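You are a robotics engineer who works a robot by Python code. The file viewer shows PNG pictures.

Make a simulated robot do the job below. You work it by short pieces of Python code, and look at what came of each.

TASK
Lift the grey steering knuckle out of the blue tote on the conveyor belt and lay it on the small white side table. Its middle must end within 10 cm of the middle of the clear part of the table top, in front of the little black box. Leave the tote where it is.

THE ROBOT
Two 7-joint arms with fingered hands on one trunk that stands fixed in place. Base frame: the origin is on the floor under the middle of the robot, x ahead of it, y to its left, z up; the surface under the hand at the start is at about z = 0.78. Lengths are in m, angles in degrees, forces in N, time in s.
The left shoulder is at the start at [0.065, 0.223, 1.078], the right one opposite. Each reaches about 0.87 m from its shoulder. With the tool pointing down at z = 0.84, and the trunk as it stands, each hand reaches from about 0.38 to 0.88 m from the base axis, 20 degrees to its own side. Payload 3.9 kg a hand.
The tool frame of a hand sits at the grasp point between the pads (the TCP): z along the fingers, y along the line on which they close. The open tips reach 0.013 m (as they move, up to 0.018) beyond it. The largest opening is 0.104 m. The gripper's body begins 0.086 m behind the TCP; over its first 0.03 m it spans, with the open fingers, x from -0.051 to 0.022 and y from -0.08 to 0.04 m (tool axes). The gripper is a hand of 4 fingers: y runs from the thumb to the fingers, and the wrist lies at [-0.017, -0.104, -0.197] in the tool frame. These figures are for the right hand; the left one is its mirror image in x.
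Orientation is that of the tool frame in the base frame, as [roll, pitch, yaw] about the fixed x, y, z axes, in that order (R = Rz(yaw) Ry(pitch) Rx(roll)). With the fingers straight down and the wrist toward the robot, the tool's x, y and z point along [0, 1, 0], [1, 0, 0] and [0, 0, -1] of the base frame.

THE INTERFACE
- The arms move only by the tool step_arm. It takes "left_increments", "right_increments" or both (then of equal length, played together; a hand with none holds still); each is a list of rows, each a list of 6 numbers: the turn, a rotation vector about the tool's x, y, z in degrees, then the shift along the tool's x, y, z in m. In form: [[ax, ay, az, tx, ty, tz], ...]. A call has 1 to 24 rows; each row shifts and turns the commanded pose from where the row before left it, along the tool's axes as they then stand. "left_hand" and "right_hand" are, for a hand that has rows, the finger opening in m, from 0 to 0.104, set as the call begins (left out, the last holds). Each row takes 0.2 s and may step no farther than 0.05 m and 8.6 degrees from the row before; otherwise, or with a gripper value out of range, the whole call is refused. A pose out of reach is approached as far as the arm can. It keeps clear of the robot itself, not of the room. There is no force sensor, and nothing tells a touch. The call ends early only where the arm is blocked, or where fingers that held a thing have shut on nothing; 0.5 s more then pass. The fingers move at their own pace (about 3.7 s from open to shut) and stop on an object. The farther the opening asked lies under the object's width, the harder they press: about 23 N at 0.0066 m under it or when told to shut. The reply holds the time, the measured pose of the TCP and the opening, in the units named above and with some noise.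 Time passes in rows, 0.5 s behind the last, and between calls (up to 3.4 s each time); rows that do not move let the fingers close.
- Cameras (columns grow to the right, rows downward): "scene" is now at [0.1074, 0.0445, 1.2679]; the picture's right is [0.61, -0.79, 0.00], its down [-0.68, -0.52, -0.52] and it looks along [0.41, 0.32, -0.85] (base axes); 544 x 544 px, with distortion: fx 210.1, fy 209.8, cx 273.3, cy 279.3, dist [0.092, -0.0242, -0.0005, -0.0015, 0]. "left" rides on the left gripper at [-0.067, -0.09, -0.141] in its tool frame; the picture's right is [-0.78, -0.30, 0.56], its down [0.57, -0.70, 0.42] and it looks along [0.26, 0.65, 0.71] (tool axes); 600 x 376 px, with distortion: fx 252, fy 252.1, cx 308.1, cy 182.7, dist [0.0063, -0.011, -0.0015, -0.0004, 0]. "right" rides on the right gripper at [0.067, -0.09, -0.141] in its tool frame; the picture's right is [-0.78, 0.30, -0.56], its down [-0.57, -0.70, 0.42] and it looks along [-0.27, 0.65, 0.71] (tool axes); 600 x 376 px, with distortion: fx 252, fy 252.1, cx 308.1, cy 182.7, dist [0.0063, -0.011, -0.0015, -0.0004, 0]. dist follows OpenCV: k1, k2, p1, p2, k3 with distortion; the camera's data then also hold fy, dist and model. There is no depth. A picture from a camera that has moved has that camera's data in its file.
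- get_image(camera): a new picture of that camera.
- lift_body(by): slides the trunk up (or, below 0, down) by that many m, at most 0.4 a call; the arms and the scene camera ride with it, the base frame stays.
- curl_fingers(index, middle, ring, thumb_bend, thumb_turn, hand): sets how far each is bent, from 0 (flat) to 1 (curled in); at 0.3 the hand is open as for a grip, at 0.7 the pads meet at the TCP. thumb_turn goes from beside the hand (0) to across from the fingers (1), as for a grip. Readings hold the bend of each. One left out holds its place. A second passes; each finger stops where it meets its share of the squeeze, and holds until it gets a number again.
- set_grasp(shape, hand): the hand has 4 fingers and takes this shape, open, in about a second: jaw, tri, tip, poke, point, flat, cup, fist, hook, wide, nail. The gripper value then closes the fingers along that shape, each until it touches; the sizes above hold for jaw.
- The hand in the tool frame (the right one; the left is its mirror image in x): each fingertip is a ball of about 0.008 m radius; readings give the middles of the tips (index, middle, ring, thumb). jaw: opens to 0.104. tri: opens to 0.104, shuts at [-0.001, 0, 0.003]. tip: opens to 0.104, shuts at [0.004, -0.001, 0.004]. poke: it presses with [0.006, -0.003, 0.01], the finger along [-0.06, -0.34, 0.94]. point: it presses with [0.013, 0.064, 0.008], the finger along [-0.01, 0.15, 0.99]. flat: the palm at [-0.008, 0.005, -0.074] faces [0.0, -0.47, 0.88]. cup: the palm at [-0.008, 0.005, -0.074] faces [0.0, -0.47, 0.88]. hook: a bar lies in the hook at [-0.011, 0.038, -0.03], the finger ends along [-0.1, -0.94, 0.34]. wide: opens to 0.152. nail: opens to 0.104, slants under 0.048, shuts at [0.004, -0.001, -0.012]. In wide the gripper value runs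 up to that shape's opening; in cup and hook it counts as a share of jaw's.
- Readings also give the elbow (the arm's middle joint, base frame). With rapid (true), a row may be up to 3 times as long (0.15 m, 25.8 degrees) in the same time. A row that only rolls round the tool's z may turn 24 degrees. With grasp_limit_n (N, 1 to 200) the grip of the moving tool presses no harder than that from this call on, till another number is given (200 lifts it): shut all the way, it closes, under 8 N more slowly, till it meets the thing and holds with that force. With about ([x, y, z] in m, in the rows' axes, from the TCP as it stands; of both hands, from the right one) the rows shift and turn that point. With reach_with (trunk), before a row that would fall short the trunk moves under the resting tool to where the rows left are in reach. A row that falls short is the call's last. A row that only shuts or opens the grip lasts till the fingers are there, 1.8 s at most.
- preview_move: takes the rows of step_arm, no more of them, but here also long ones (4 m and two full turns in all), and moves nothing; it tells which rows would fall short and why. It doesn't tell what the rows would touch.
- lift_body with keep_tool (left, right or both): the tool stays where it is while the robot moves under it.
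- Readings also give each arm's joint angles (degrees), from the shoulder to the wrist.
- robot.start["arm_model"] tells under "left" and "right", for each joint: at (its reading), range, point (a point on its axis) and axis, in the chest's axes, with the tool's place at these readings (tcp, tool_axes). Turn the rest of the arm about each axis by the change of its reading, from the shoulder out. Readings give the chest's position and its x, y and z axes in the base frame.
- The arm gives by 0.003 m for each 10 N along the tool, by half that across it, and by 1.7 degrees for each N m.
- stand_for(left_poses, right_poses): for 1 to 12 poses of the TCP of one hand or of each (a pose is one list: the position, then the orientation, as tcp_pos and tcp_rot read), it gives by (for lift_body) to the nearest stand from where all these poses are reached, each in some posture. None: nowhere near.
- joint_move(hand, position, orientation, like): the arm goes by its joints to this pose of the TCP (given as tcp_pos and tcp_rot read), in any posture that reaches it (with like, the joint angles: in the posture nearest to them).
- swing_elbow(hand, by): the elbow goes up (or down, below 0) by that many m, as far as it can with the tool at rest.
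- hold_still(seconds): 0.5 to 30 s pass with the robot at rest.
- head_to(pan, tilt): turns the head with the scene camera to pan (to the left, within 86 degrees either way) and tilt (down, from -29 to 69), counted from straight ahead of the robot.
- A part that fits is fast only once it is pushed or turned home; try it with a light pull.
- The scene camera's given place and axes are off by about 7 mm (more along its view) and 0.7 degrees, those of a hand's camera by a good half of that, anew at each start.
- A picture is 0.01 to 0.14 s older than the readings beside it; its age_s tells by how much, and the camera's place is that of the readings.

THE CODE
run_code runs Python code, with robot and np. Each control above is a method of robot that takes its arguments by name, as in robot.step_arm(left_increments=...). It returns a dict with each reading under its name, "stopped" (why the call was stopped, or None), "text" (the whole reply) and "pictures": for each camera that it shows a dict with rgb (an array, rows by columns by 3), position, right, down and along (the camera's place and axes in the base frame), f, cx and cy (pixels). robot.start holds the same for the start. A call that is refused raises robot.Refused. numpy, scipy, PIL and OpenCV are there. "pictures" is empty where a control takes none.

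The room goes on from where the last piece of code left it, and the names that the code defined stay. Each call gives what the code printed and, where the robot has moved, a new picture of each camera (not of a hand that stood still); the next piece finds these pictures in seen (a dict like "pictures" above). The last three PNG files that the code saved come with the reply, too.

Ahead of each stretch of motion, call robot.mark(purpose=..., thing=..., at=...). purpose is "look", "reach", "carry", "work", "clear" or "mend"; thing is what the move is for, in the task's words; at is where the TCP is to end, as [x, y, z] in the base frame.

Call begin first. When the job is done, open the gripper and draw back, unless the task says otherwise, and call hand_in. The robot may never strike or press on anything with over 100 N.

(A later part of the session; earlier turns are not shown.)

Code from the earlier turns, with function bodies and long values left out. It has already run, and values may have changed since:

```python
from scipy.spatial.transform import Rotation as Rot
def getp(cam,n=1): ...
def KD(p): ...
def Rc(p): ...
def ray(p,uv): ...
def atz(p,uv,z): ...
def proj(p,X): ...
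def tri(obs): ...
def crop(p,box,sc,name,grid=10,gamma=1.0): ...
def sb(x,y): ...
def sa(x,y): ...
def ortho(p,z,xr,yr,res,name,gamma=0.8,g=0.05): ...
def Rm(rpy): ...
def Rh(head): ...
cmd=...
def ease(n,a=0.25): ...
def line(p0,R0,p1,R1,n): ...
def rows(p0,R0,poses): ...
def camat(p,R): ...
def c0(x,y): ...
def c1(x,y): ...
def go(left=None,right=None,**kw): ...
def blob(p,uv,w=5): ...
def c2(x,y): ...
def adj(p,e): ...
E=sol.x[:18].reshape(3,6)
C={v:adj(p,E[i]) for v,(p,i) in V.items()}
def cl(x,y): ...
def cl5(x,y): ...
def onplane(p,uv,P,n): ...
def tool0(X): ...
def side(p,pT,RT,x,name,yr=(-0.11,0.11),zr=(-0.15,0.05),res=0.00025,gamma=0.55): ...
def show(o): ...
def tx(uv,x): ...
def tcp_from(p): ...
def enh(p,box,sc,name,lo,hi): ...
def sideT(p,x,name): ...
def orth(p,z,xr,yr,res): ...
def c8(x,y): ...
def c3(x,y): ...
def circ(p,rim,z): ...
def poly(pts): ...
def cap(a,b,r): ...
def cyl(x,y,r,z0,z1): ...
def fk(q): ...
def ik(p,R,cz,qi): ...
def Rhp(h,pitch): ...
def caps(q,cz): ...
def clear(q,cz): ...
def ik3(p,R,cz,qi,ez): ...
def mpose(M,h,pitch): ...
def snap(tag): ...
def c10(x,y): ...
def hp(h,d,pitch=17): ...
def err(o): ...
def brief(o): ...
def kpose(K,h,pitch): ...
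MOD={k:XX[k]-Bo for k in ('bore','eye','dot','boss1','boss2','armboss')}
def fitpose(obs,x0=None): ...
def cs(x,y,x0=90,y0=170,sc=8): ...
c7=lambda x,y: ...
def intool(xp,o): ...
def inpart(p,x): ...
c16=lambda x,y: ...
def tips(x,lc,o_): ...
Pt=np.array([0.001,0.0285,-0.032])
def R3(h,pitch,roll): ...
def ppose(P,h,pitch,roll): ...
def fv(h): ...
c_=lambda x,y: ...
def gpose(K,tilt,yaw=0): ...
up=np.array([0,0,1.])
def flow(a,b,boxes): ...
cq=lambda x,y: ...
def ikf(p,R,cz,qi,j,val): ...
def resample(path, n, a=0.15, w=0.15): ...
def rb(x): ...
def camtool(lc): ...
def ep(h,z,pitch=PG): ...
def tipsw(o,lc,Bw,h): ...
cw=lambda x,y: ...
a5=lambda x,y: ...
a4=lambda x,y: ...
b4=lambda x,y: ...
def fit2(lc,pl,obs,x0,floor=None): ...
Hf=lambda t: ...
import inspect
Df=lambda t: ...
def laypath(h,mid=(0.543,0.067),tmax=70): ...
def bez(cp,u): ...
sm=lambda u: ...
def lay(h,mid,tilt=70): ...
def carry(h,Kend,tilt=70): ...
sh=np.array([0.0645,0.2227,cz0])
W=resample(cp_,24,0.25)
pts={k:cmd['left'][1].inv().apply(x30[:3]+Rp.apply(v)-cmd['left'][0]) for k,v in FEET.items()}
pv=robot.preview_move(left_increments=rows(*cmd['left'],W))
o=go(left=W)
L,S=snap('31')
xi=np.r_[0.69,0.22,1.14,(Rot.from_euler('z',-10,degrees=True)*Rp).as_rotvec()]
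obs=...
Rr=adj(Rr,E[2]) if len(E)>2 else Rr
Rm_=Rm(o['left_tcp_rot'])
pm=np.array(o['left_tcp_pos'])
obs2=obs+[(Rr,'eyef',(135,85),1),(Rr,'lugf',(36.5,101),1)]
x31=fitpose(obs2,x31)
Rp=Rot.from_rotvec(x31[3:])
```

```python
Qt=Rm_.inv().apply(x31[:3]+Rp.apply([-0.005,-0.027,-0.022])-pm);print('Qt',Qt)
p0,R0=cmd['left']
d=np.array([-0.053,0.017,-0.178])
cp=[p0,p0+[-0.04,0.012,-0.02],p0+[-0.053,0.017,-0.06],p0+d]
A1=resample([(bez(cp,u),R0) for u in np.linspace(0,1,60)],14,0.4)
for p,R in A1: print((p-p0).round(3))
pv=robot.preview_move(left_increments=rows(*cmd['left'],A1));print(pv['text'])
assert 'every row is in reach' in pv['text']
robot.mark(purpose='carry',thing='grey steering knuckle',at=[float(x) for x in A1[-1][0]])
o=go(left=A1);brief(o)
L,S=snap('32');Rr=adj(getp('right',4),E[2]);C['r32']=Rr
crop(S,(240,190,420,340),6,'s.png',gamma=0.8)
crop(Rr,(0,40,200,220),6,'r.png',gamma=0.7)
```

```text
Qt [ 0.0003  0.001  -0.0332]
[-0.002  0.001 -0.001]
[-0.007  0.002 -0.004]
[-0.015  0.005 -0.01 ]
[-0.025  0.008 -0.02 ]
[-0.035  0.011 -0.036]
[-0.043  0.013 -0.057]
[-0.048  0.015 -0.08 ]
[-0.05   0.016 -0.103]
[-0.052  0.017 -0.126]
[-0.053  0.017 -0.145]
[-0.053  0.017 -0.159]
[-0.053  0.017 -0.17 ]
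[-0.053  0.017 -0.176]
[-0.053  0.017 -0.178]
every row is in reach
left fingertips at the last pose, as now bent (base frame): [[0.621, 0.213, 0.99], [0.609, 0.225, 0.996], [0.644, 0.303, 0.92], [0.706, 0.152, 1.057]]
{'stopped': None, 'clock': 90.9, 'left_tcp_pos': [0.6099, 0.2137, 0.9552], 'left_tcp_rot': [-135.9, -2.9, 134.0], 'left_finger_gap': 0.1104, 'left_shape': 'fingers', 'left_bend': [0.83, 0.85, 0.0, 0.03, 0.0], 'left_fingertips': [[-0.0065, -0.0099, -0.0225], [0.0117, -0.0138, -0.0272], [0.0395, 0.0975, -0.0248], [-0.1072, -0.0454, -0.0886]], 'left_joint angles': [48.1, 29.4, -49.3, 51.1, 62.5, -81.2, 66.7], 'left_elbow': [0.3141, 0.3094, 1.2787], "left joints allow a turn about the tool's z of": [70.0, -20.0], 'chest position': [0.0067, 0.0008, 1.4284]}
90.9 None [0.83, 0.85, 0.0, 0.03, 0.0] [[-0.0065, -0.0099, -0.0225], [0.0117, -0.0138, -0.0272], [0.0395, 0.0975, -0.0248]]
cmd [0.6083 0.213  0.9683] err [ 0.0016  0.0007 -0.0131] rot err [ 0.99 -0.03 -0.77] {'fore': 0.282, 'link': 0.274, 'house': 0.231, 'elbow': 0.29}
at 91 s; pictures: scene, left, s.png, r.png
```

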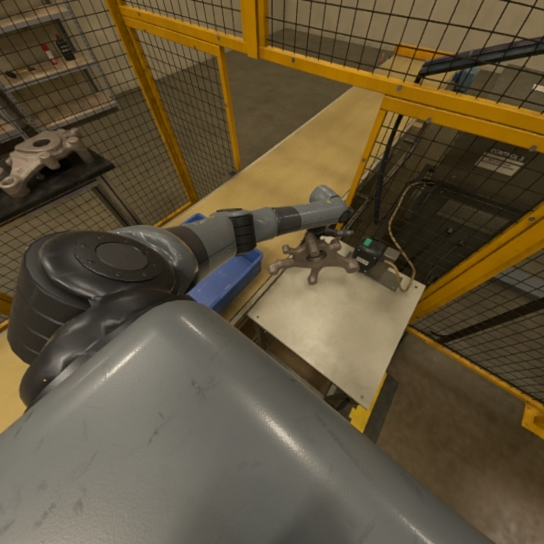

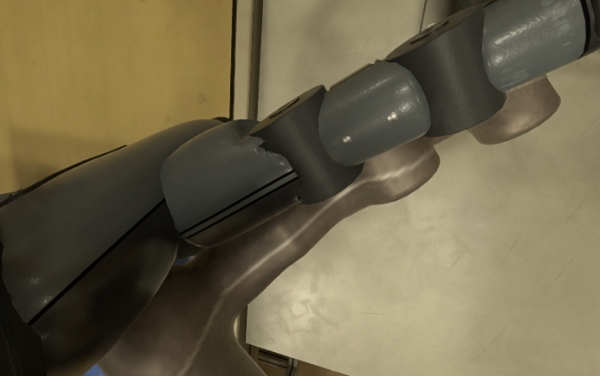

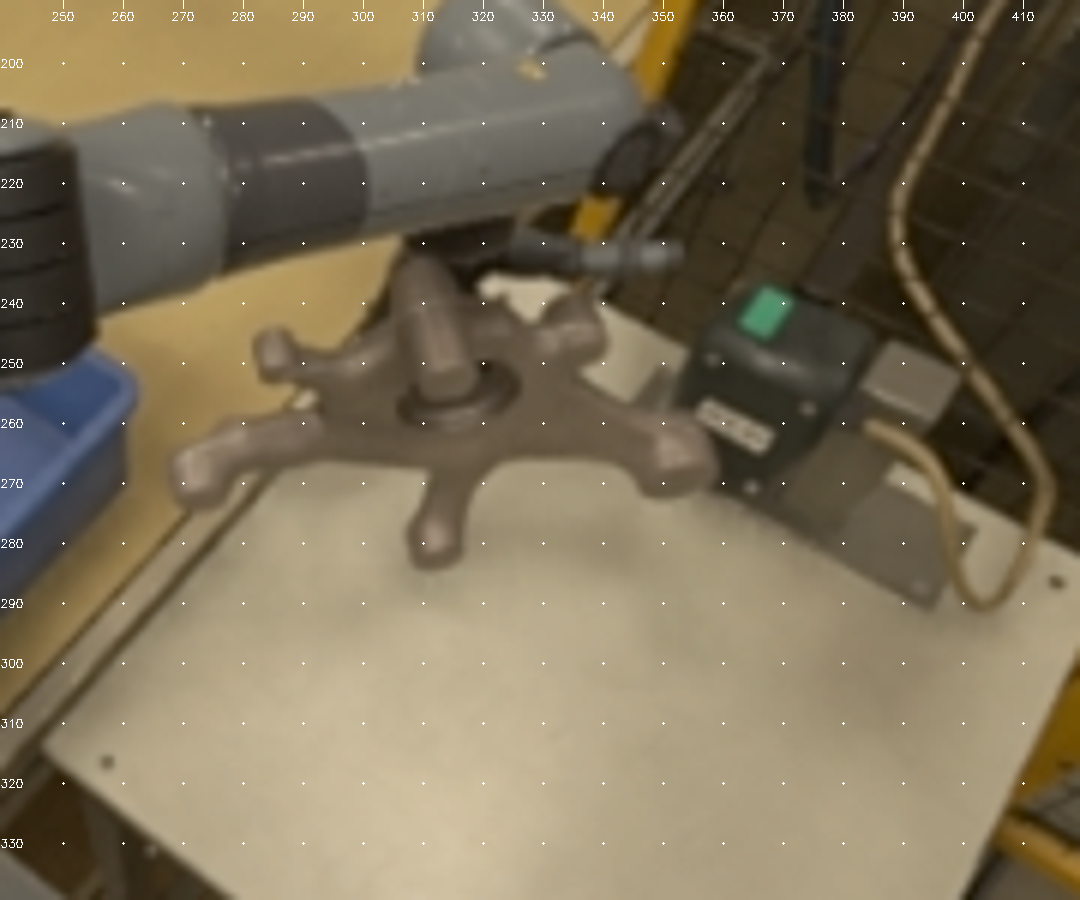

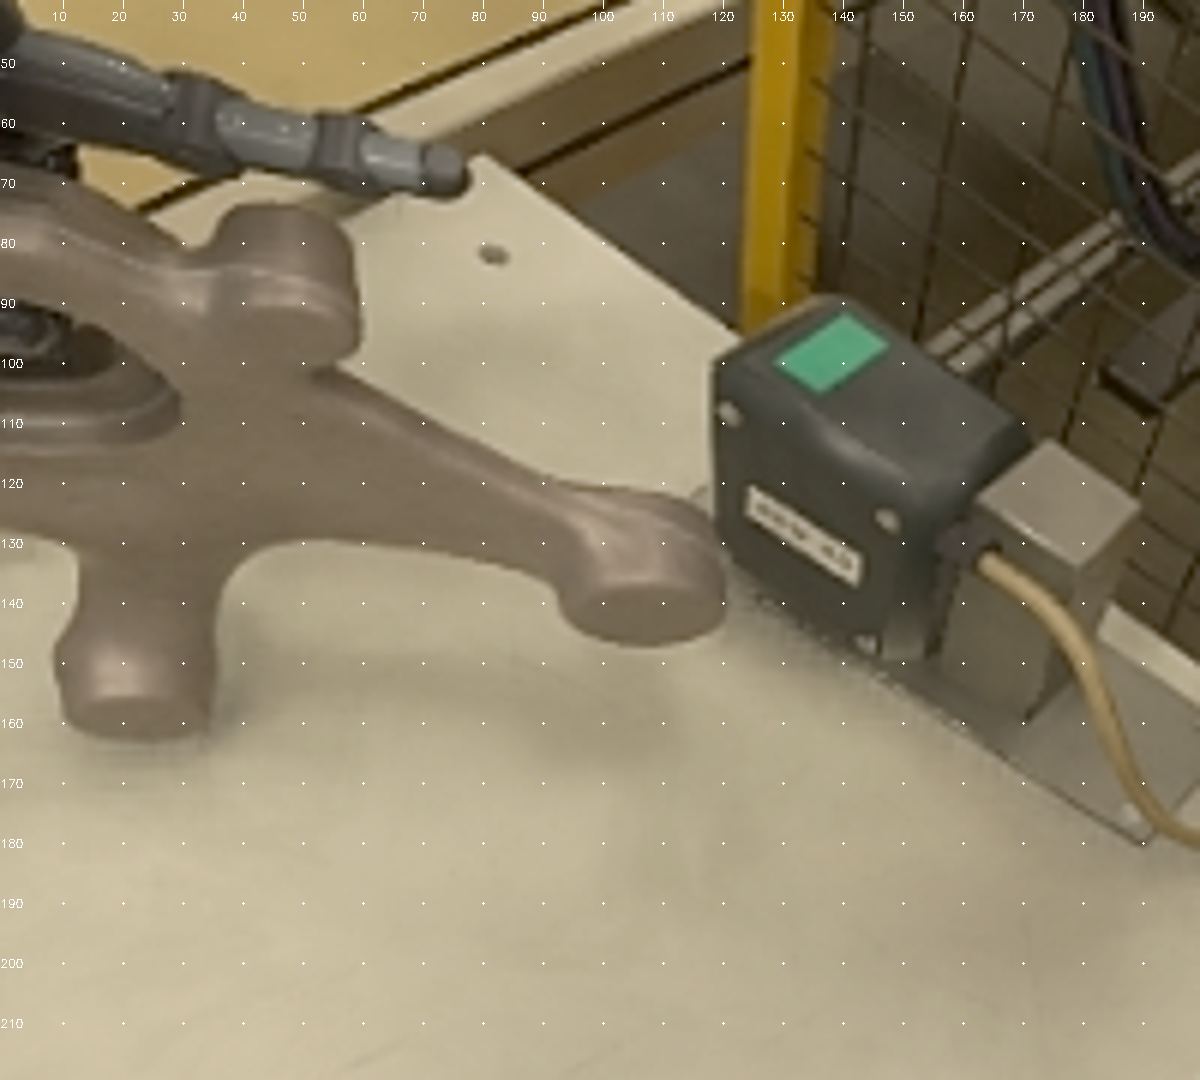

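```python
crop(Rr,(0,135,50,175),20,'r.png',grid=5,gamma=0.8);crop(S,(295,268,330,296),28,'s.png',grid=5,gamma=0.8)
print(tri([(S,(311.8,282.5)),(Rr,(22.5,158.8))]), tri([(S,(351.5,269.3)),(Rr,(107,141.8))]))
print(atz(S,(310.5,284.2),0.78),atz(Rr,(24.5,162.5),0.78))
print(np.abs(C['l31']['rgb'].astype(float)-L['rgb'])[250:330,200:260].mean())
```

```text
(array([0.5963, 0.1952, 0.7905]), [0.0005, 0.0005]) (array([0.7052, 0.0835, 0.8694]), [0.0011, 0.0011])
[0.5918 0.1973 0.78  ] [0.5941 0.191  0.78  ]
10.082916666666666
at 91 s; pictures: r.png, s.png
```

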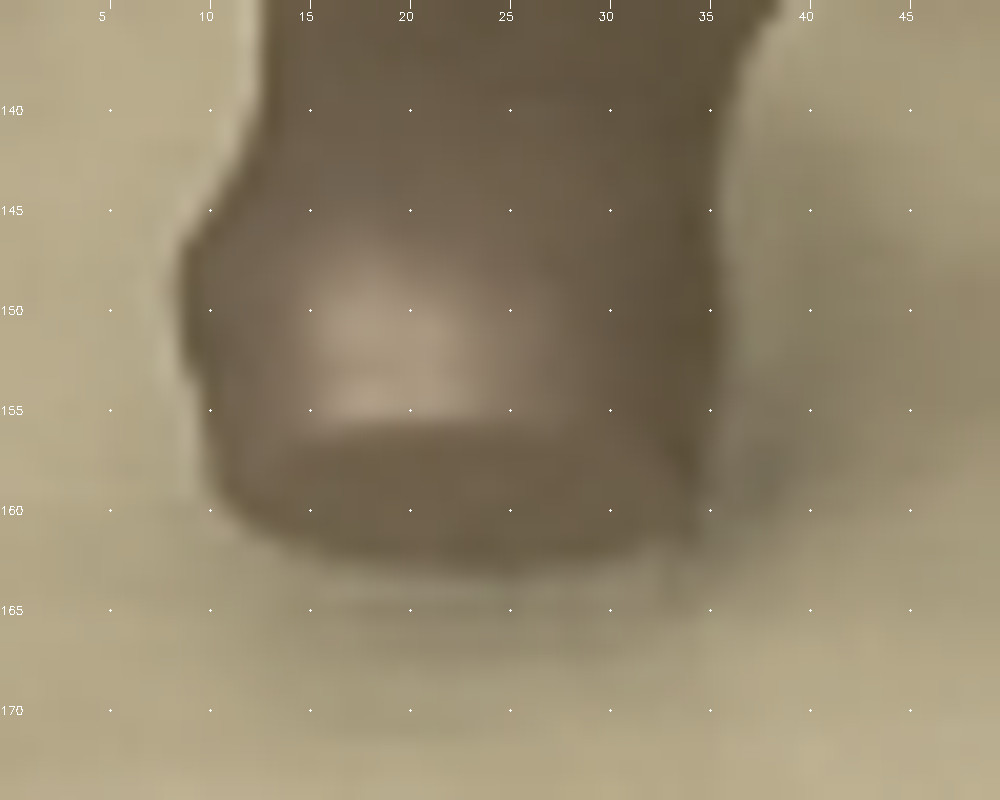

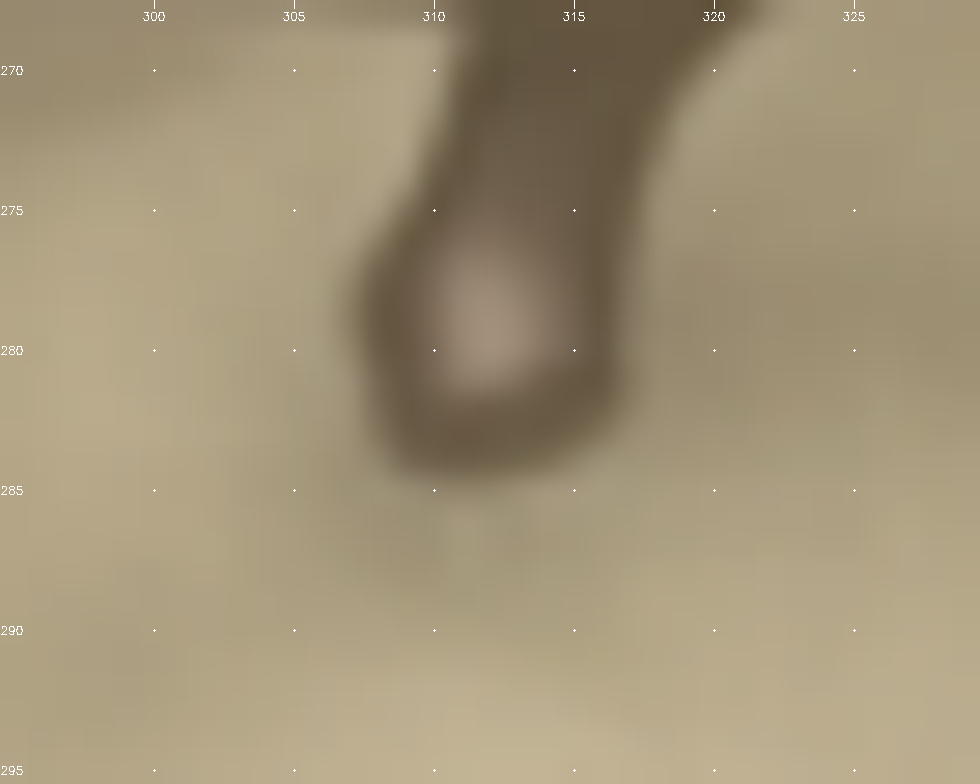

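```python
a_,b_=0.194,0.057
Hq=lambda t:a_*np.sin(np.radians(t))+b_*np.cos(np.radians(t))
Dq=lambda t:a_*np.cos(np.radians(t))-b_*np.sin(np.radians(t))
def qpose(Q,tilt,h):
    R=gpose([0,0,0],tilt,h-60)[1];return (np.array(Q)-R.apply(Qt),R)
Q0=cmd['left'][0]+cmd['left'][1].apply(Qt);Cc=Q0+fv(45)*Dq(86);Cc[2]=0.78;print(Q0,Cc)
def arc(t,hf=66):
    h=50+(hf-50)*sm((72-t)/60);f=fv(h-5)
    sag=np.interp(t,[0,8,60,74,80,86],[0.002,0.008,0.009,0.005,0.007,Q0[2]-0.78-Hq(86)])
    drag=0.010*(86-t)/86
    ht=np.interp(t,[0,55,62,70,78,86],[3,58,64,68,69.6,70])
    return qpose(Cc-f*(Dq(t)+drag)+up*(Hq(t)+sag),ht,h)
for dz in (0,0.15):
    W=resample([(p+up*dz,R) for p,R in [arc(t) for t in np.linspace(86,0,87)]],20,0.01)
    print(dz,robot.preview_move(left_increments=rows(*cmd['left'],W))['text'])
print([round(float(np.linalg.norm(p+R.apply([0.017,-0.104,-0.197])-sh)),3) for p,R in W])
```

```text
[0.6258 0.2286 0.9919] [0.5951 0.198  0.78  ]
0 left hand would fall short: row 18, 19, 20 (row 18: the arm would meet the robot's body; short by 0.013 m and 4.0 degrees; the last pose is in reach with the trunk moved by -0.15 m; with reach_with the robot looks for a place from which the rows are in reach)
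left fingertips at the last pose, as now bent (base frame): [[0.5, 0.012, 0.822], [0.482, 0.014, 0.826], [0.504, 0.117, 0.872], [0.572, -0.085, 0.855]]
0.15 every row is in reach
left fingertips at the last pose, as now bent (base frame): [[0.501, 0.011, 0.972], [0.482, 0.014, 0.976], [0.504, 0.116, 1.022], [0.572, -0.086, 1.005]]
[0.576, 0.562, 0.548, 0.531, 0.515, 0.501, 0.49, 0.482, 0.478, 0.477, 0.481, 0.488, 0.498, 0.51, 0.524, 0.538, 0.553, 0.568, 0.584, 0.601]
at 91 s; pictures: scene
```

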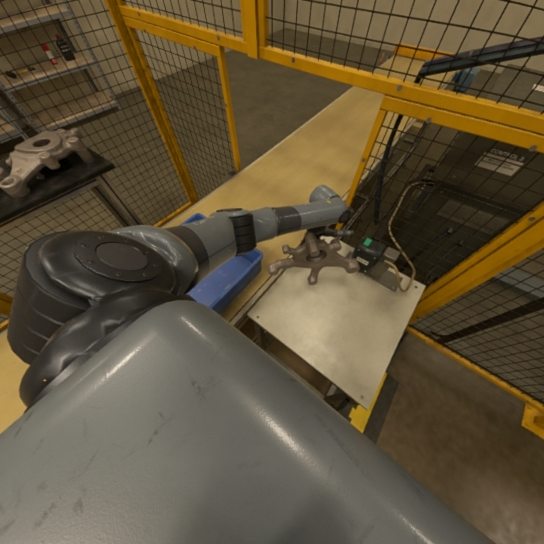

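```python
robot.mark(purpose='carry',thing='grey steering knuckle',at=[float(x) for x in cmd['left'][0]])
o=robot.lift_body(by=-0.18,keep_tool='left');show(o);brief(o);print(o['text'][:400])
L,S=snap('33');Rr=adj(getp('right',4),E[2]);C['r33']=Rr
pv=robot.preview_move(left_increments=[[0,0,0,0,0,0]]);print(pv['text'])
print(cmd['left'][0]+cmd['left'][1].apply(o['left_fingertips']))
```

```text
{'stopped': None, 'clock': 94.1, 'left_tcp_pos': [0.6093, 0.2129, 0.9537], 'left_tcp_rot': [-135.9, -2.9, 134.0], 'left_finger_gap': 0.1104, 'left_shape': 'fingers', 'left_bend': [0.83, 0.85, 0.0, 0.03, 0.0], 'left_fingertips': [[-0.0065, -0.0099, -0.0225], [0.0117, -0.0138, -0.0272], [0.0395, 0.0975, -0.0248], [-0.1072, -0.0454, -0.0886]], 'left_joint angles': [52.2, 43.4, -41.2, 77.0, 70.2, -101.6, 78.0], 'left_elbow': [0.31, 0.3692, 1.1513], 'chest position': [0.0051, 0.0009, 1.2481]}
94.1 None [0.83, 0.85, 0.0, 0.03, 0.0] [[-0.0065, -0.0099, -0.0225], [0.0117, -0.0138, -0.0272], [0.0395, 0.0975, -0.0248]]
cmd [0.6083 0.213  0.9683] err [ 0.001  -0.0001 -0.0146] rot err [ 0.99 -0.03 -0.77] {'fore': 0.196, 'link': 0.274, 'house': 0.231, 'elbow': 0.188}
clock: 94.1
left_tcp_pos: [0.6093, 0.2129, 0.9537]
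left_tcp_rot: [-135.9, -2.9, 134.0]
left_finger_gap: 0.1104
left_shape: fingers
left_bend: [0.83, 0.85, 0.0, 0.03, 0.0]
left_fingertips: [[-0.0065, -0.0099, -0.0225], [0.0117, -0.0138, -0.0272], [0.0395, 0.0975, -0.0248], [-0.1072, -0.0454, -0.0886]]
left_joint angles: [52.2, 43.4, -41.2, 77.0, 70.2, -101.6, 78.0]
left_elbow: [0.31, 0.3692, 1.1513
every row is in reach
left fingertips at the last pose, as now bent (base frame): [[0.621, 0.213, 0.99], [0.609, 0.226, 0.996], [0.644, 0.303, 0.92], [0.706, 0.151, 1.058]]
[[0.6193 0.2132 0.9912]
 [0.6073 0.2265 0.9981]
 [0.6438 0.3037 0.9214]
 [0.7046 0.1512 1.0594]]
at 94 s; pictures: scene, right
```

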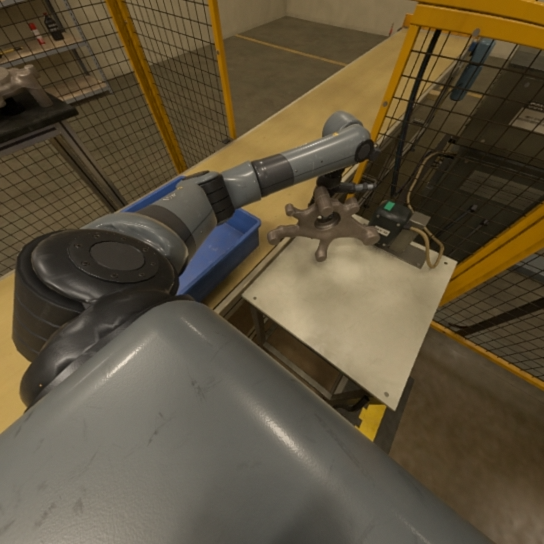

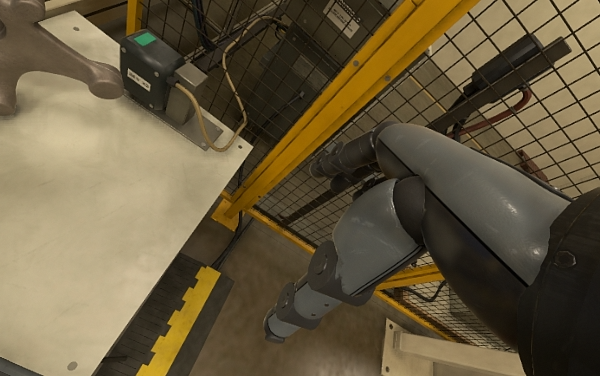

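```python
crop(Rr,(0,80,50,125),20,'r.png',grid=5,gamma=0.8);crop(S,(305,242,340,272),28,'s.png',grid=5,gamma=0.8)
print(flow(C['l31'],C['l32'],[(470,100,570,155),(365,160,445,210)]),flow(C['l32'],C['l33'],[(470,100,570,155),(365,160,445,210)]))
crop(S,(255,170,415,290),7,'s2.png',gamma=0.8)
```

```text
[[0.029999999329447746, -0.6800000071525574], [-0.5799999833106995, 0.23000000417232513]] [[0.5799999833106995, 0.3799999952316284], [-0.1899999976158142, 0.20000000298023224]]
at 94 s; pictures: r.png, s.png, s2.png
```

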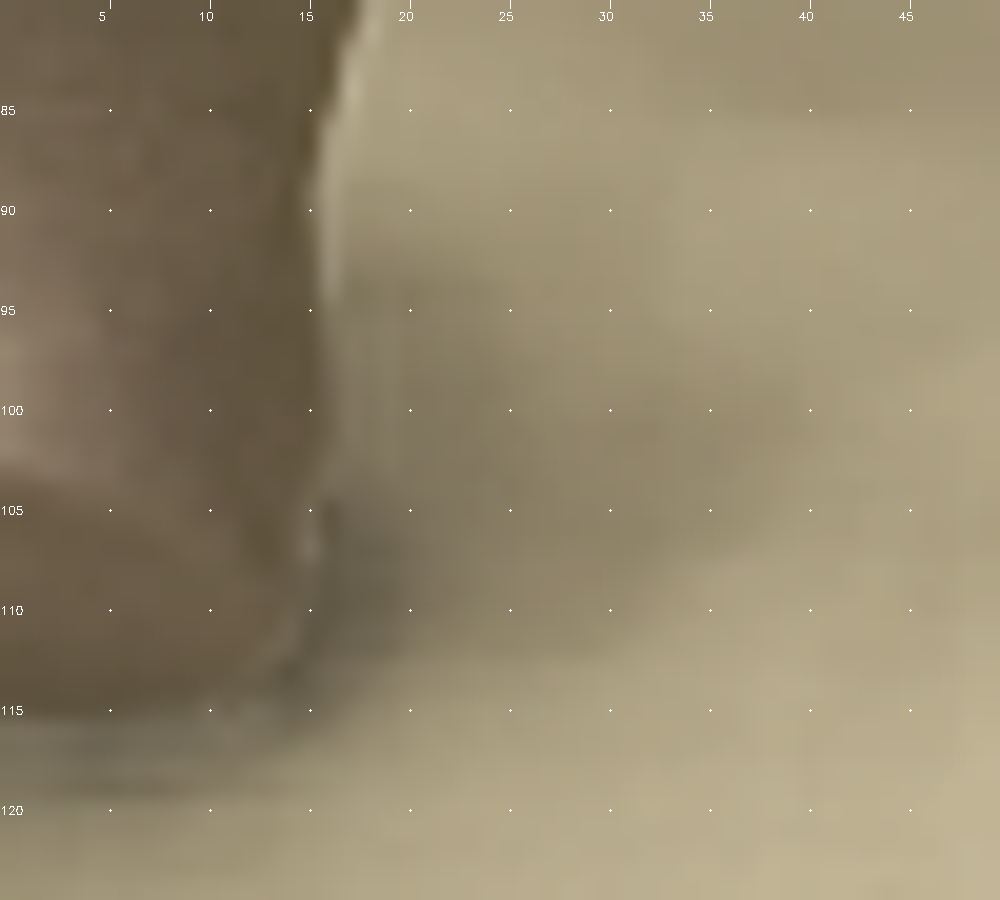

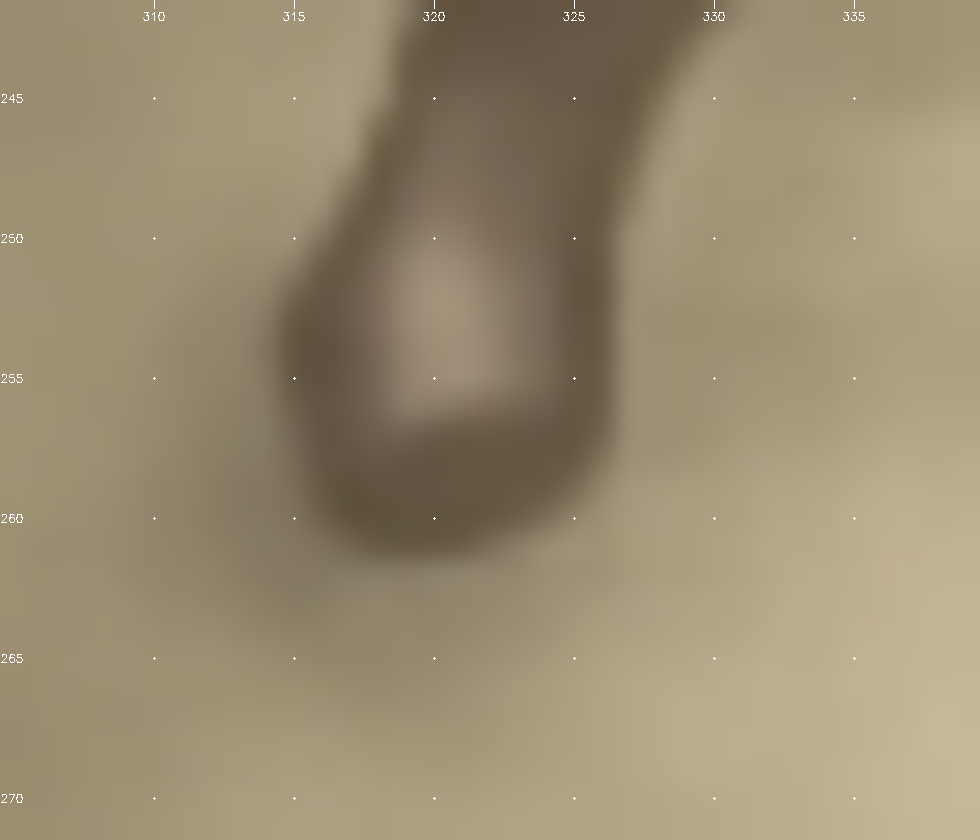

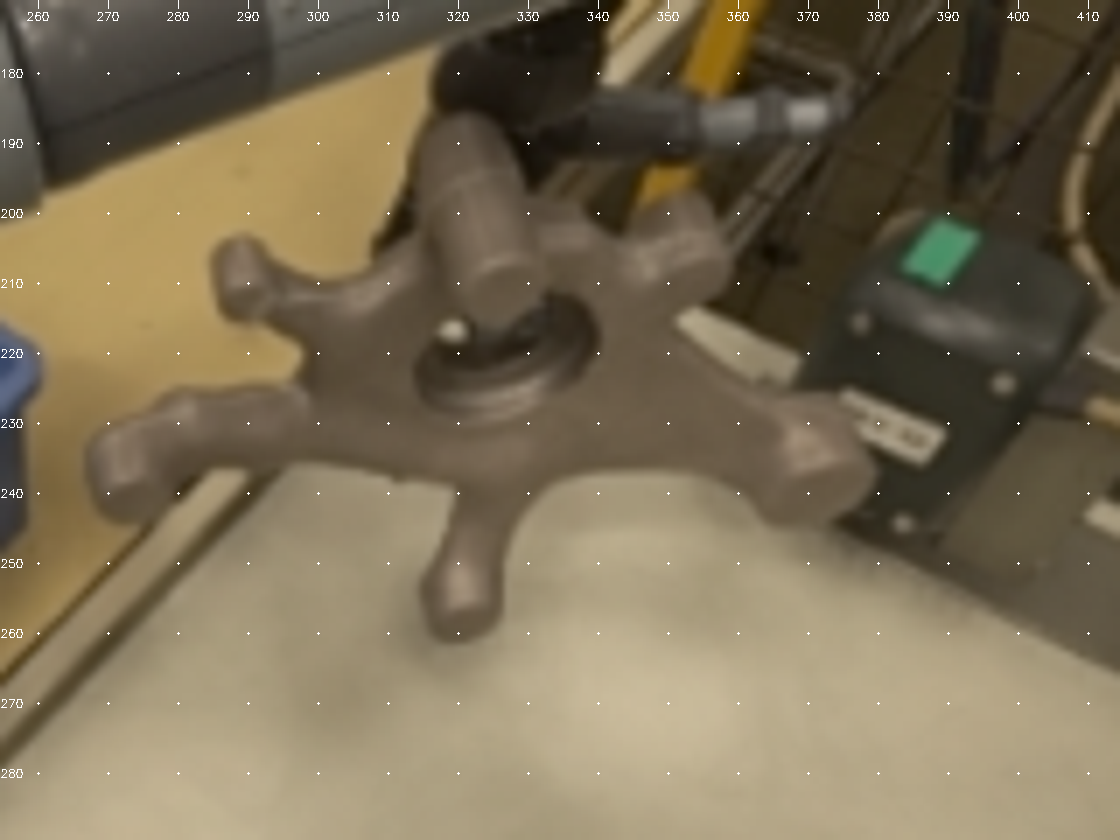

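```python
print('right edge',tri([(S,(326.3,256.8)),(Rr,(14.8,110))]),tri([(C['s32'],(316.9,281.3)),(C['r32'],(34.5,159.3))]))
print('centre',tri([(S,(321.0,258.5)),(Rr,(0.0,109)),(C['s32'],(312.4,282.4)),(C['r32'],(22.4,159.1))]))
print('screws',tri([(S,(383.6,244.3)),(C['s32'],(364.8,270.5)),(C['r32'],(144,146.7))]))
obs=[(S,'foot',(325.7,211.5),1),(S,'eyef',(371,239.5),1),(S,'lugf',(321,258.5),1),(S,'boss1',(351,201),.5),(S,'boss2',(320.5,189.5),.5),(S,'armf',(272.7,240.5),1),(S,'armboss',(288.5,206),.5),(Rr,'lugf',(0,109),1),(Rr,'eyef',(105.5,90),1),(C['r32'],'lugf',(22.4,159.1),1),(C['r32'],'eyef',(107,141.8),1)]
x33=fitpose(obs,x31+np.r_[d,0,0,0]);tips(x33,L,o['left_fingertips'][:2])
```

```text
right edge (array([0.6107, 0.1764, 0.7989]), [0.0023, 0.0023]) (array([0.6079, 0.1772, 0.7998]), [0.0029, 0.0029])
centre (array([0.5957, 0.191 , 0.7961]), [0.0013, 0.0018, 0.0016, 0.002])
screws (array([0.776 , 0.0368, 0.817 ]), [0.0007, 0.0012, 0.0006])
bore [0.644  0.2436 0.9537] rpy [-86.3   7.3 -45.6] res 1.4
{'boss2': array([0.559, 0.208, 1.037]), 'eye': array([0.699, 0.077, 0.882]), 'lug': array([0.596, 0.191, 0.795]), 'arm': array([0.462, 0.319, 0.927])}
[[ 0.002  -0.0271 -0.036 ]
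 [-0.0166 -0.0318 -0.0351]
 [ 0.0061 -0.0079 -0.0041]
 [-0.0135 -0.0028 -0.0035]]
bore in tool [-0.0023  0.0342 -0.0311]
at 94 s; pictures: none, as the robot has not moved
```

```python
def arc(t,hf=63):
    h=50+(hf-50)*sm((72-t)/60);f=fv(h-5)
    z=np.interp(t,[70,76,82,85,86],Q0[2]-np.array([0.006,0.006,0.006,0.004,0])) if t>=70 else 0.78+Hq(t)+np.interp(t,[0,8,58,70],[0.002,0.008,0.008,Q0[2]-0.786-Hq(70)])
    drag=0.010*(86-t)/86
    ht=np.interp(t,[0,55,62,70,78,86],[3,58,64,68,69.6,70])
    Q=Cc-f*(Dq(t)+drag);Q[2]=z
    return qpose(Q,ht,h)
W=resample([arc(t) for t in np.linspace(86,74,40)],6,0.35)
for p,R in W: print((p-cmd['left'][0]).round(4))
pv=robot.preview_move(left_increments=rows(*cmd['left'],W));assert 'every row is in reach' in pv['text']
robot.mark(purpose='carry',thing='grey steering knuckle',at=[float(x) for x in arc(0)[0]])
o=go(left=W);brief(o)
L,S=snap('34');Rr=adj(getp('right',4),E[2]);C['r34']=Rr
crop(S,(255,170,415,290),7,'s.png',gamma=0.8)
crop(Rr,(0,80,50,125),12,'r.png',grid=5,gamma=0.8)
```

```text
[-0.0013 -0.0013 -0.0021]
[-0.0065 -0.0064 -0.0051]
[-0.0145 -0.0145 -0.0061]
[-0.0227 -0.0226 -0.0062]
[-0.0284 -0.0284 -0.0064]
[-0.0304 -0.0303 -0.0065]
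{'stopped': None, 'clock': 95.7, 'left_tcp_pos': [0.5797, 0.1832, 0.9531], 'left_tcp_rot': [-137.4, -2.7, 133.7], 'left_finger_gap': 0.1086, 'left_shape': 'fingers', 'left_bend': [0.85, 0.87, 0.0, 0.03, 0.0], 'left_fingertips': [[-0.0059, -0.0117, -0.0257], [0.0111, -0.0152, -0.0298], [0.0395, 0.0975, -0.0248], [-0.1072, -0.0454, -0.0886]], 'left_joint angles': [47.9, 44.5, -40.7, 88.1, 68.9, -102.3, 85.3], 'left_elbow': [0.2949, 0.3789, 1.1356], "left joints allow a turn about the tool's z of": [130.0, -60.0], 'chest position': [0.0039, 0.0019, 1.2494]}
95.7 None [0.85, 0.87, 0.0, 0.03, 0.0] [[-0.0059, -0.0117, -0.0257], [0.0111, -0.0152, -0.0298], [0.0395, 0.0975, -0.0248]]
cmd [0.5779 0.1827 0.9618] err [ 0.0018  0.0005 -0.0087] rot err [ 0.67 -0.03 -0.29] {'fore': 0.189, 'link': 0.278, 'house': 0.236, 'elbow': 0.174}
at 96 s; pictures: scene, left, s.png, r.png
```

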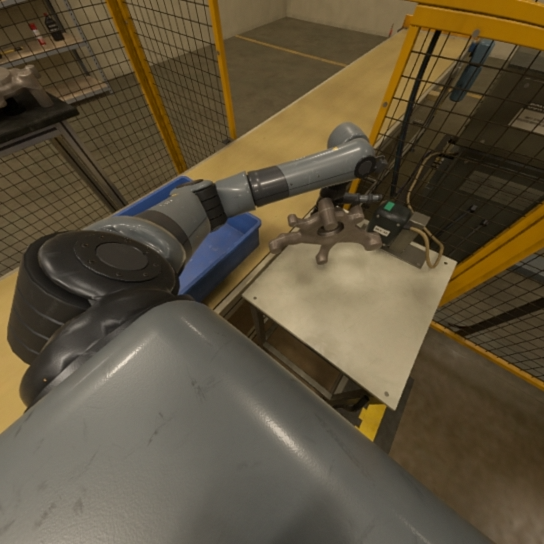

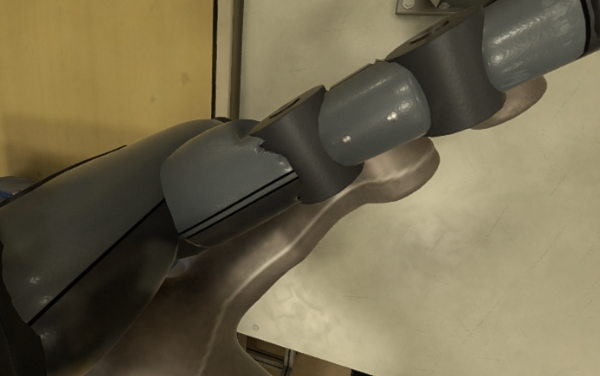

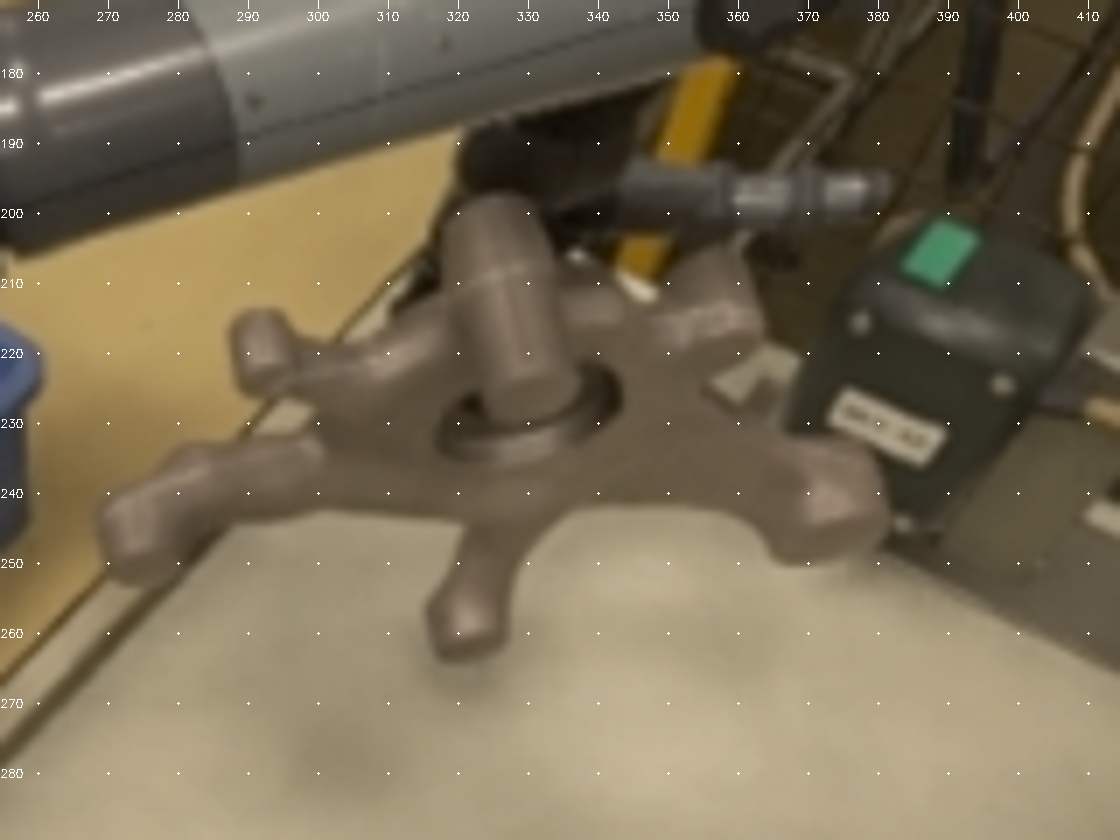

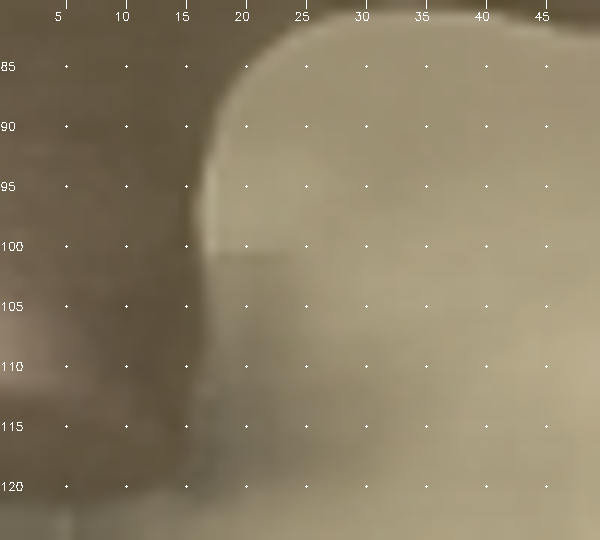

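```python
obs=[(S,'foot',(330,226.5),1),(S,'eyef',(373,246.5),1),(S,'lugf',(321.5,262),1),(S,'boss1',(355,208.5),.5),(S,'boss2',(325,200.5),.5),(S,'armf',(274.7,250.5),1),(S,'armboss',(291.5,216),.5),(Rr,'lugf',(1,116.7),1)]
x34=fitpose(obs,x33);tips(x34,L,o['left_fingertips'][:2])
print(atz(S,(320.5,264),0.78),atz(Rr,(3,121.3),0.78))
Q1=cmd['left'][0]+cmd['left'][1].apply(Qt);t1=77.5
C1=Q1+fv(45)*Dq(t1);C1[2]=0.78;print(Q1,C1,Q1[2]-0.78-Hq(t1))
ht1=np.interp(74,[70,78],[68,69.6])
def arc(t,hf=64):
    h=50+(hf-50)*sm((74-t)/60);f=fv(h-5)
    z=min(Q1[2],0.78+Hq(t)+np.interp(t,[-3,0,8,55,t1],[0.002,0.003,0.007,0.007,Q1[2]-0.78-Hq(t1)]))
    drag=0.006*(t1-max(t,0))/t1
    ht=np.interp(t,[-3,0,55,62,70,t1],[2,3,58,64,67.5,ht1])
    Q=C1-f*(Dq(max(t,0))+drag);Q[2]=z
    return qpose(Q,ht,h)
W=resample([arc(t) for t in np.linspace(t1,-2,160)],24,0.3)
print(np.abs(np.array(rows(*cmd['left'],W))).max(0))
pv=robot.preview_move(left_increments=rows(*cmd['left'],W));print(pv['text'])
p,R=W[-1];print('PIP',p+R.apply(Pt),'Q',p+R.apply(Qt),'mid',p+R.apply(Qt)+fv(64)*0.062)
```

```text
bore [0.6168 0.2177 0.9598] rpy [-77.8   7.5 -43.7] res 1.2
{'boss2': array([0.525, 0.172, 1.029]), 'eye': array([0.682, 0.06 , 0.877]), 'lug': array([0.586, 0.182, 0.793]), 'arm': array([0.437, 0.294, 0.923])}
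[[ 0.002  -0.0284 -0.0359]
 [-0.0154 -0.0321 -0.0342]
 [ 0.0081 -0.0024 -0.0082]
 [-0.0114  0.003  -0.0076]]
bore in tool [-0.0005  0.032  -0.0385]
[0.5853 0.1821 0.78  ] [0.5855 0.1818 0.78  ]
[0.5951 0.1979 0.9859] [0.5854 0.1883 0.78  ] 0.0041454328410258645
[4.6352 0.5061 1.9655 0.0042 0.0098 0.0129]
every row is in reach
left fingertips at the last pose, as now bent (base frame): [[0.484, 0.007, 0.817], [0.468, 0.01, 0.822], [0.493, 0.114, 0.866], [0.554, -0.091, 0.847]]
PIP [0.4942 0.0395 0.8429] Q [0.4824 0.0169 0.8325] mid [0.5096 0.0726 0.8325]
at 96 s; pictures: scene
```

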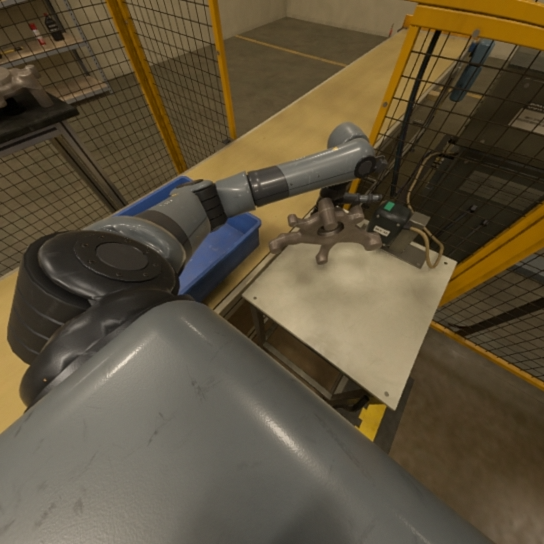

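```python
W=resample([arc(t,66) for t in np.linspace(t1,-2,160)],24,0.3)
pv=robot.preview_move(left_increments=rows(*cmd['left'],W));assert 'every row is in reach' in pv['text']
robot.mark(purpose='carry',thing='grey steering knuckle',at=[float(x) for x in W[-1][0]])
o=go(left=W);brief(o)
L,S=snap('35');Rr=adj(getp('right',4),E[2]);C['r35']=Rr
crop(S,(235,210,435,390),6,'s.png',gamma=0.8)
crop(Rr,(0,80,250,376),4,'r.png',grid=20,gamma=0.8)
```

```text
{'stopped': None, 'clock': 101.0, 'left_tcp_pos': [0.4947, 0.0297, 0.8011], 'left_tcp_rot': [154.9, -6.4, 155.7], 'left_finger_gap': 0.1035, 'left_shape': 'fingers', 'left_bend': [0.88, 0.89, 0.0, 0.01, 0.01], 'left_fingertips': [[-0.0061, -0.0158, -0.033], [0.0113, -0.018, -0.0344], [0.0395, 0.0975, -0.0248], [-0.1066, -0.0486, -0.088]], 'left_joint angles': [67.9, 2.1, -108.0, 69.5, 53.5, -114.4, 154.7], 'left_elbow': [0.3372, 0.1537, 1.1218], "left joints allow a turn about the tool's z of": [140.0, -20.0], 'chest position': [0.0012, 0.0013, 1.2465]}
101.0 None [0.88, 0.89, 0.0, 0.01, 0.01] [[-0.0061, -0.0158, -0.033], [0.0113, -0.018, -0.0344], [0.0395, 0.0975, -0.0248]]
cmd [0.4907 0.0266 0.8021] err [ 0.004   0.0031 -0.001 ] rot err [-0.45 -0.54 -0.24] {'fore': 0.314, 'link': 0.478, 'house': 0.445, 'elbow': 0.276}
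at 101 s; pictures: scene, right, left, s.png, r.png
```

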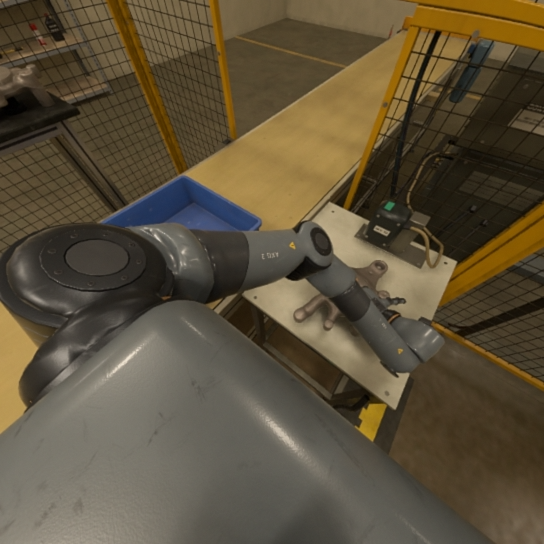

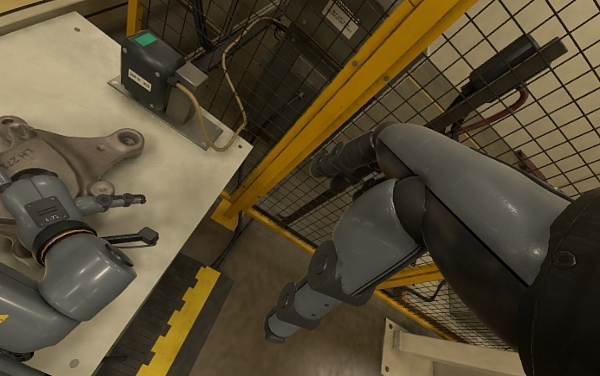

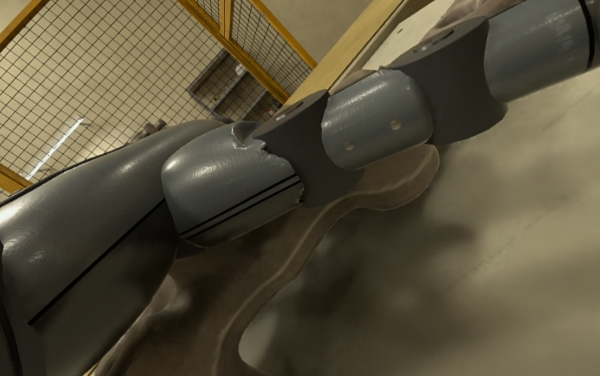

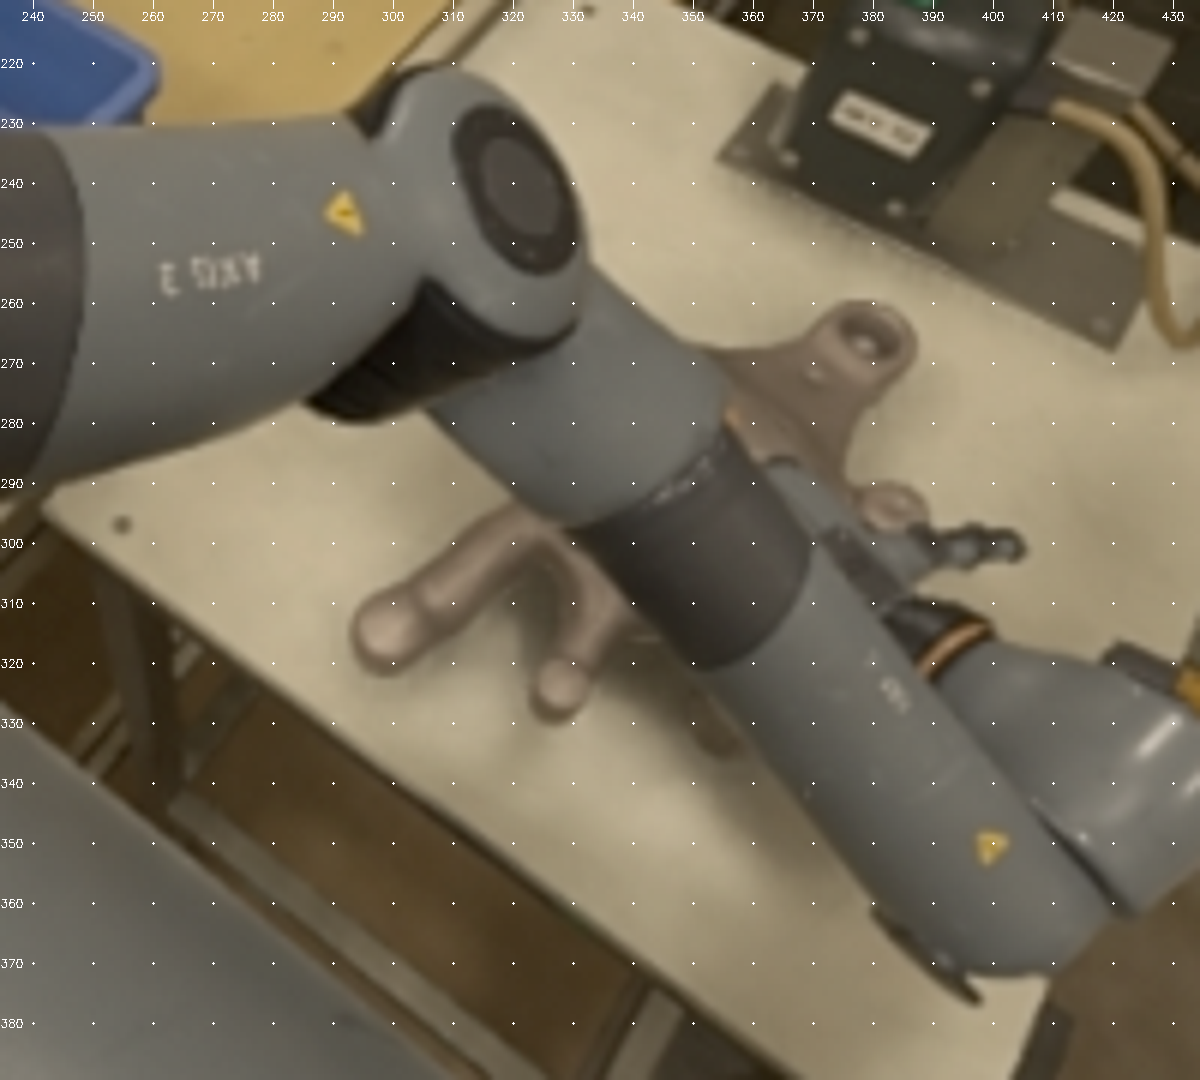

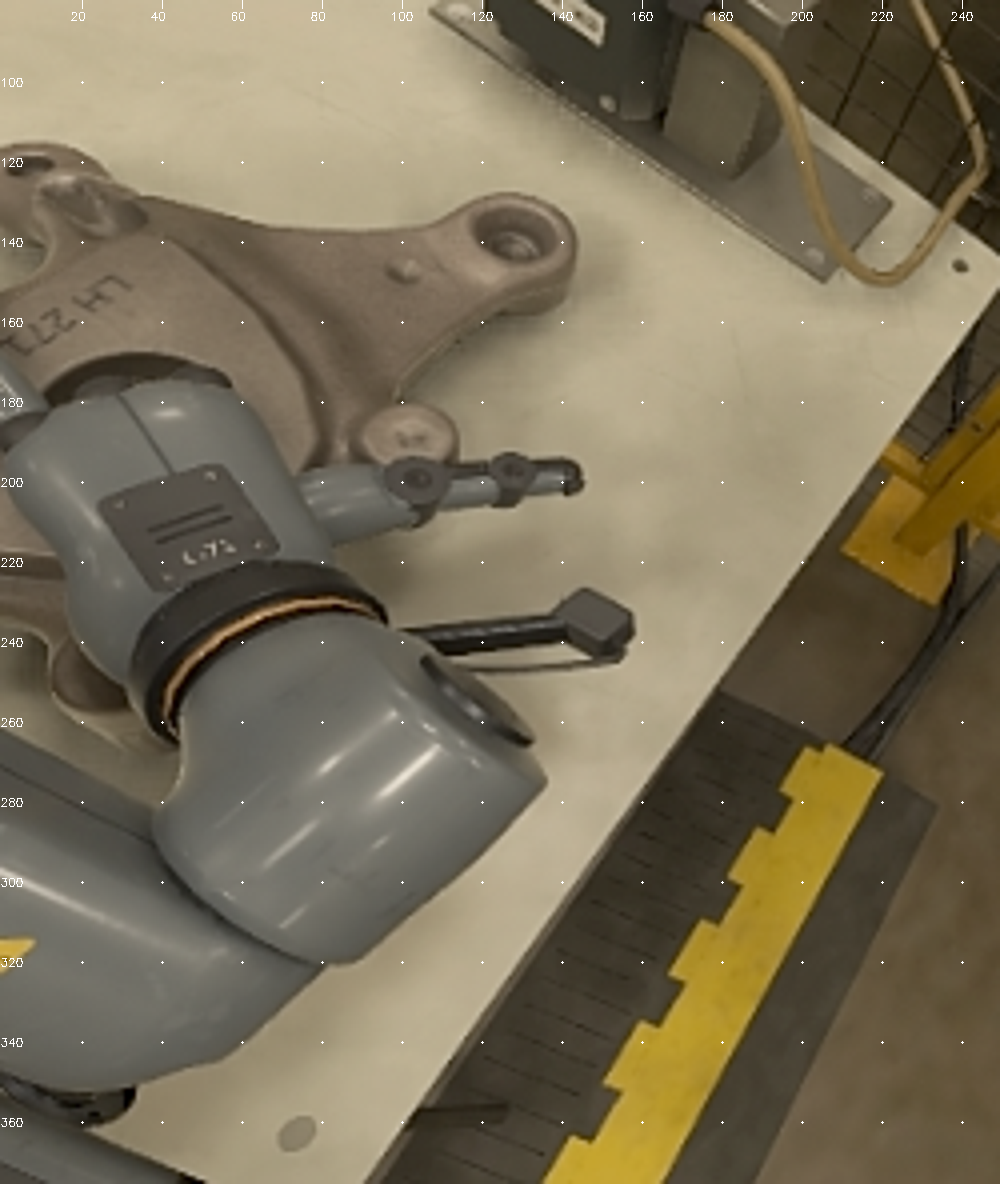

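```python
obs=[(S,'eye',(379.3,265.5),1),(S,'dot',(370.5,271.5),1),(S,'boss1',(383.5,294),1),(S,'armboss',(327.8,323.8),1),(Rr,'eye',(128,137.3),1),(Rr,'dot',(100,146),1),(Rr,'boss1',(101.5,188.8),1),(Rr,'lug',(6,120.5),.5)]
x35=fitpose(obs,np.r_[0.5,0.04,0.862,0,0,-0.35]);tips(x35,L,o['left_fingertips'][:3])
Rp=Rot.from_rotvec(x35[3:]);print('mid',x35[:3]+Rp.apply([0,0.035,-0.04]))
print(tri([(S,(383.5,294)),(Rr,(101.5,188.8))]),tri([(S,(379.3,265.5)),(Rr,(128,137.3))]))
print(Pt)
```

```text
bore [0.4995 0.028  0.8607] rpy [  0.6  -0.9 -21.3] res 0.8
{'boss2': array([ 0.43 , -0.033,  0.779]), 'eye': array([0.672, 0.011, 0.783]), 'lug': array([0.579, 0.161, 0.782]), 'arm': array([0.353, 0.134, 0.778])}
[[ 0.0019 -0.0301 -0.0358]
 [-0.0155 -0.0317 -0.0333]
 [-0.0327  0.0785  0.0089]
 [ 0.0089  0.0077 -0.0191]
 [-0.0108  0.0123 -0.0172]]
bore in tool [ 0.0018  0.0259 -0.0526]
mid [0.5129 0.0608 0.821 ]
(array([ 0.5444, -0.0405,  0.8592]), [0.0003, 0.0003]) (array([0.671 , 0.0101, 0.8226]), [0.0012, 0.0012])
[ 0.001   0.0285 -0.032 ]
at 101 s; pictures: none, as the robot has not moved
```

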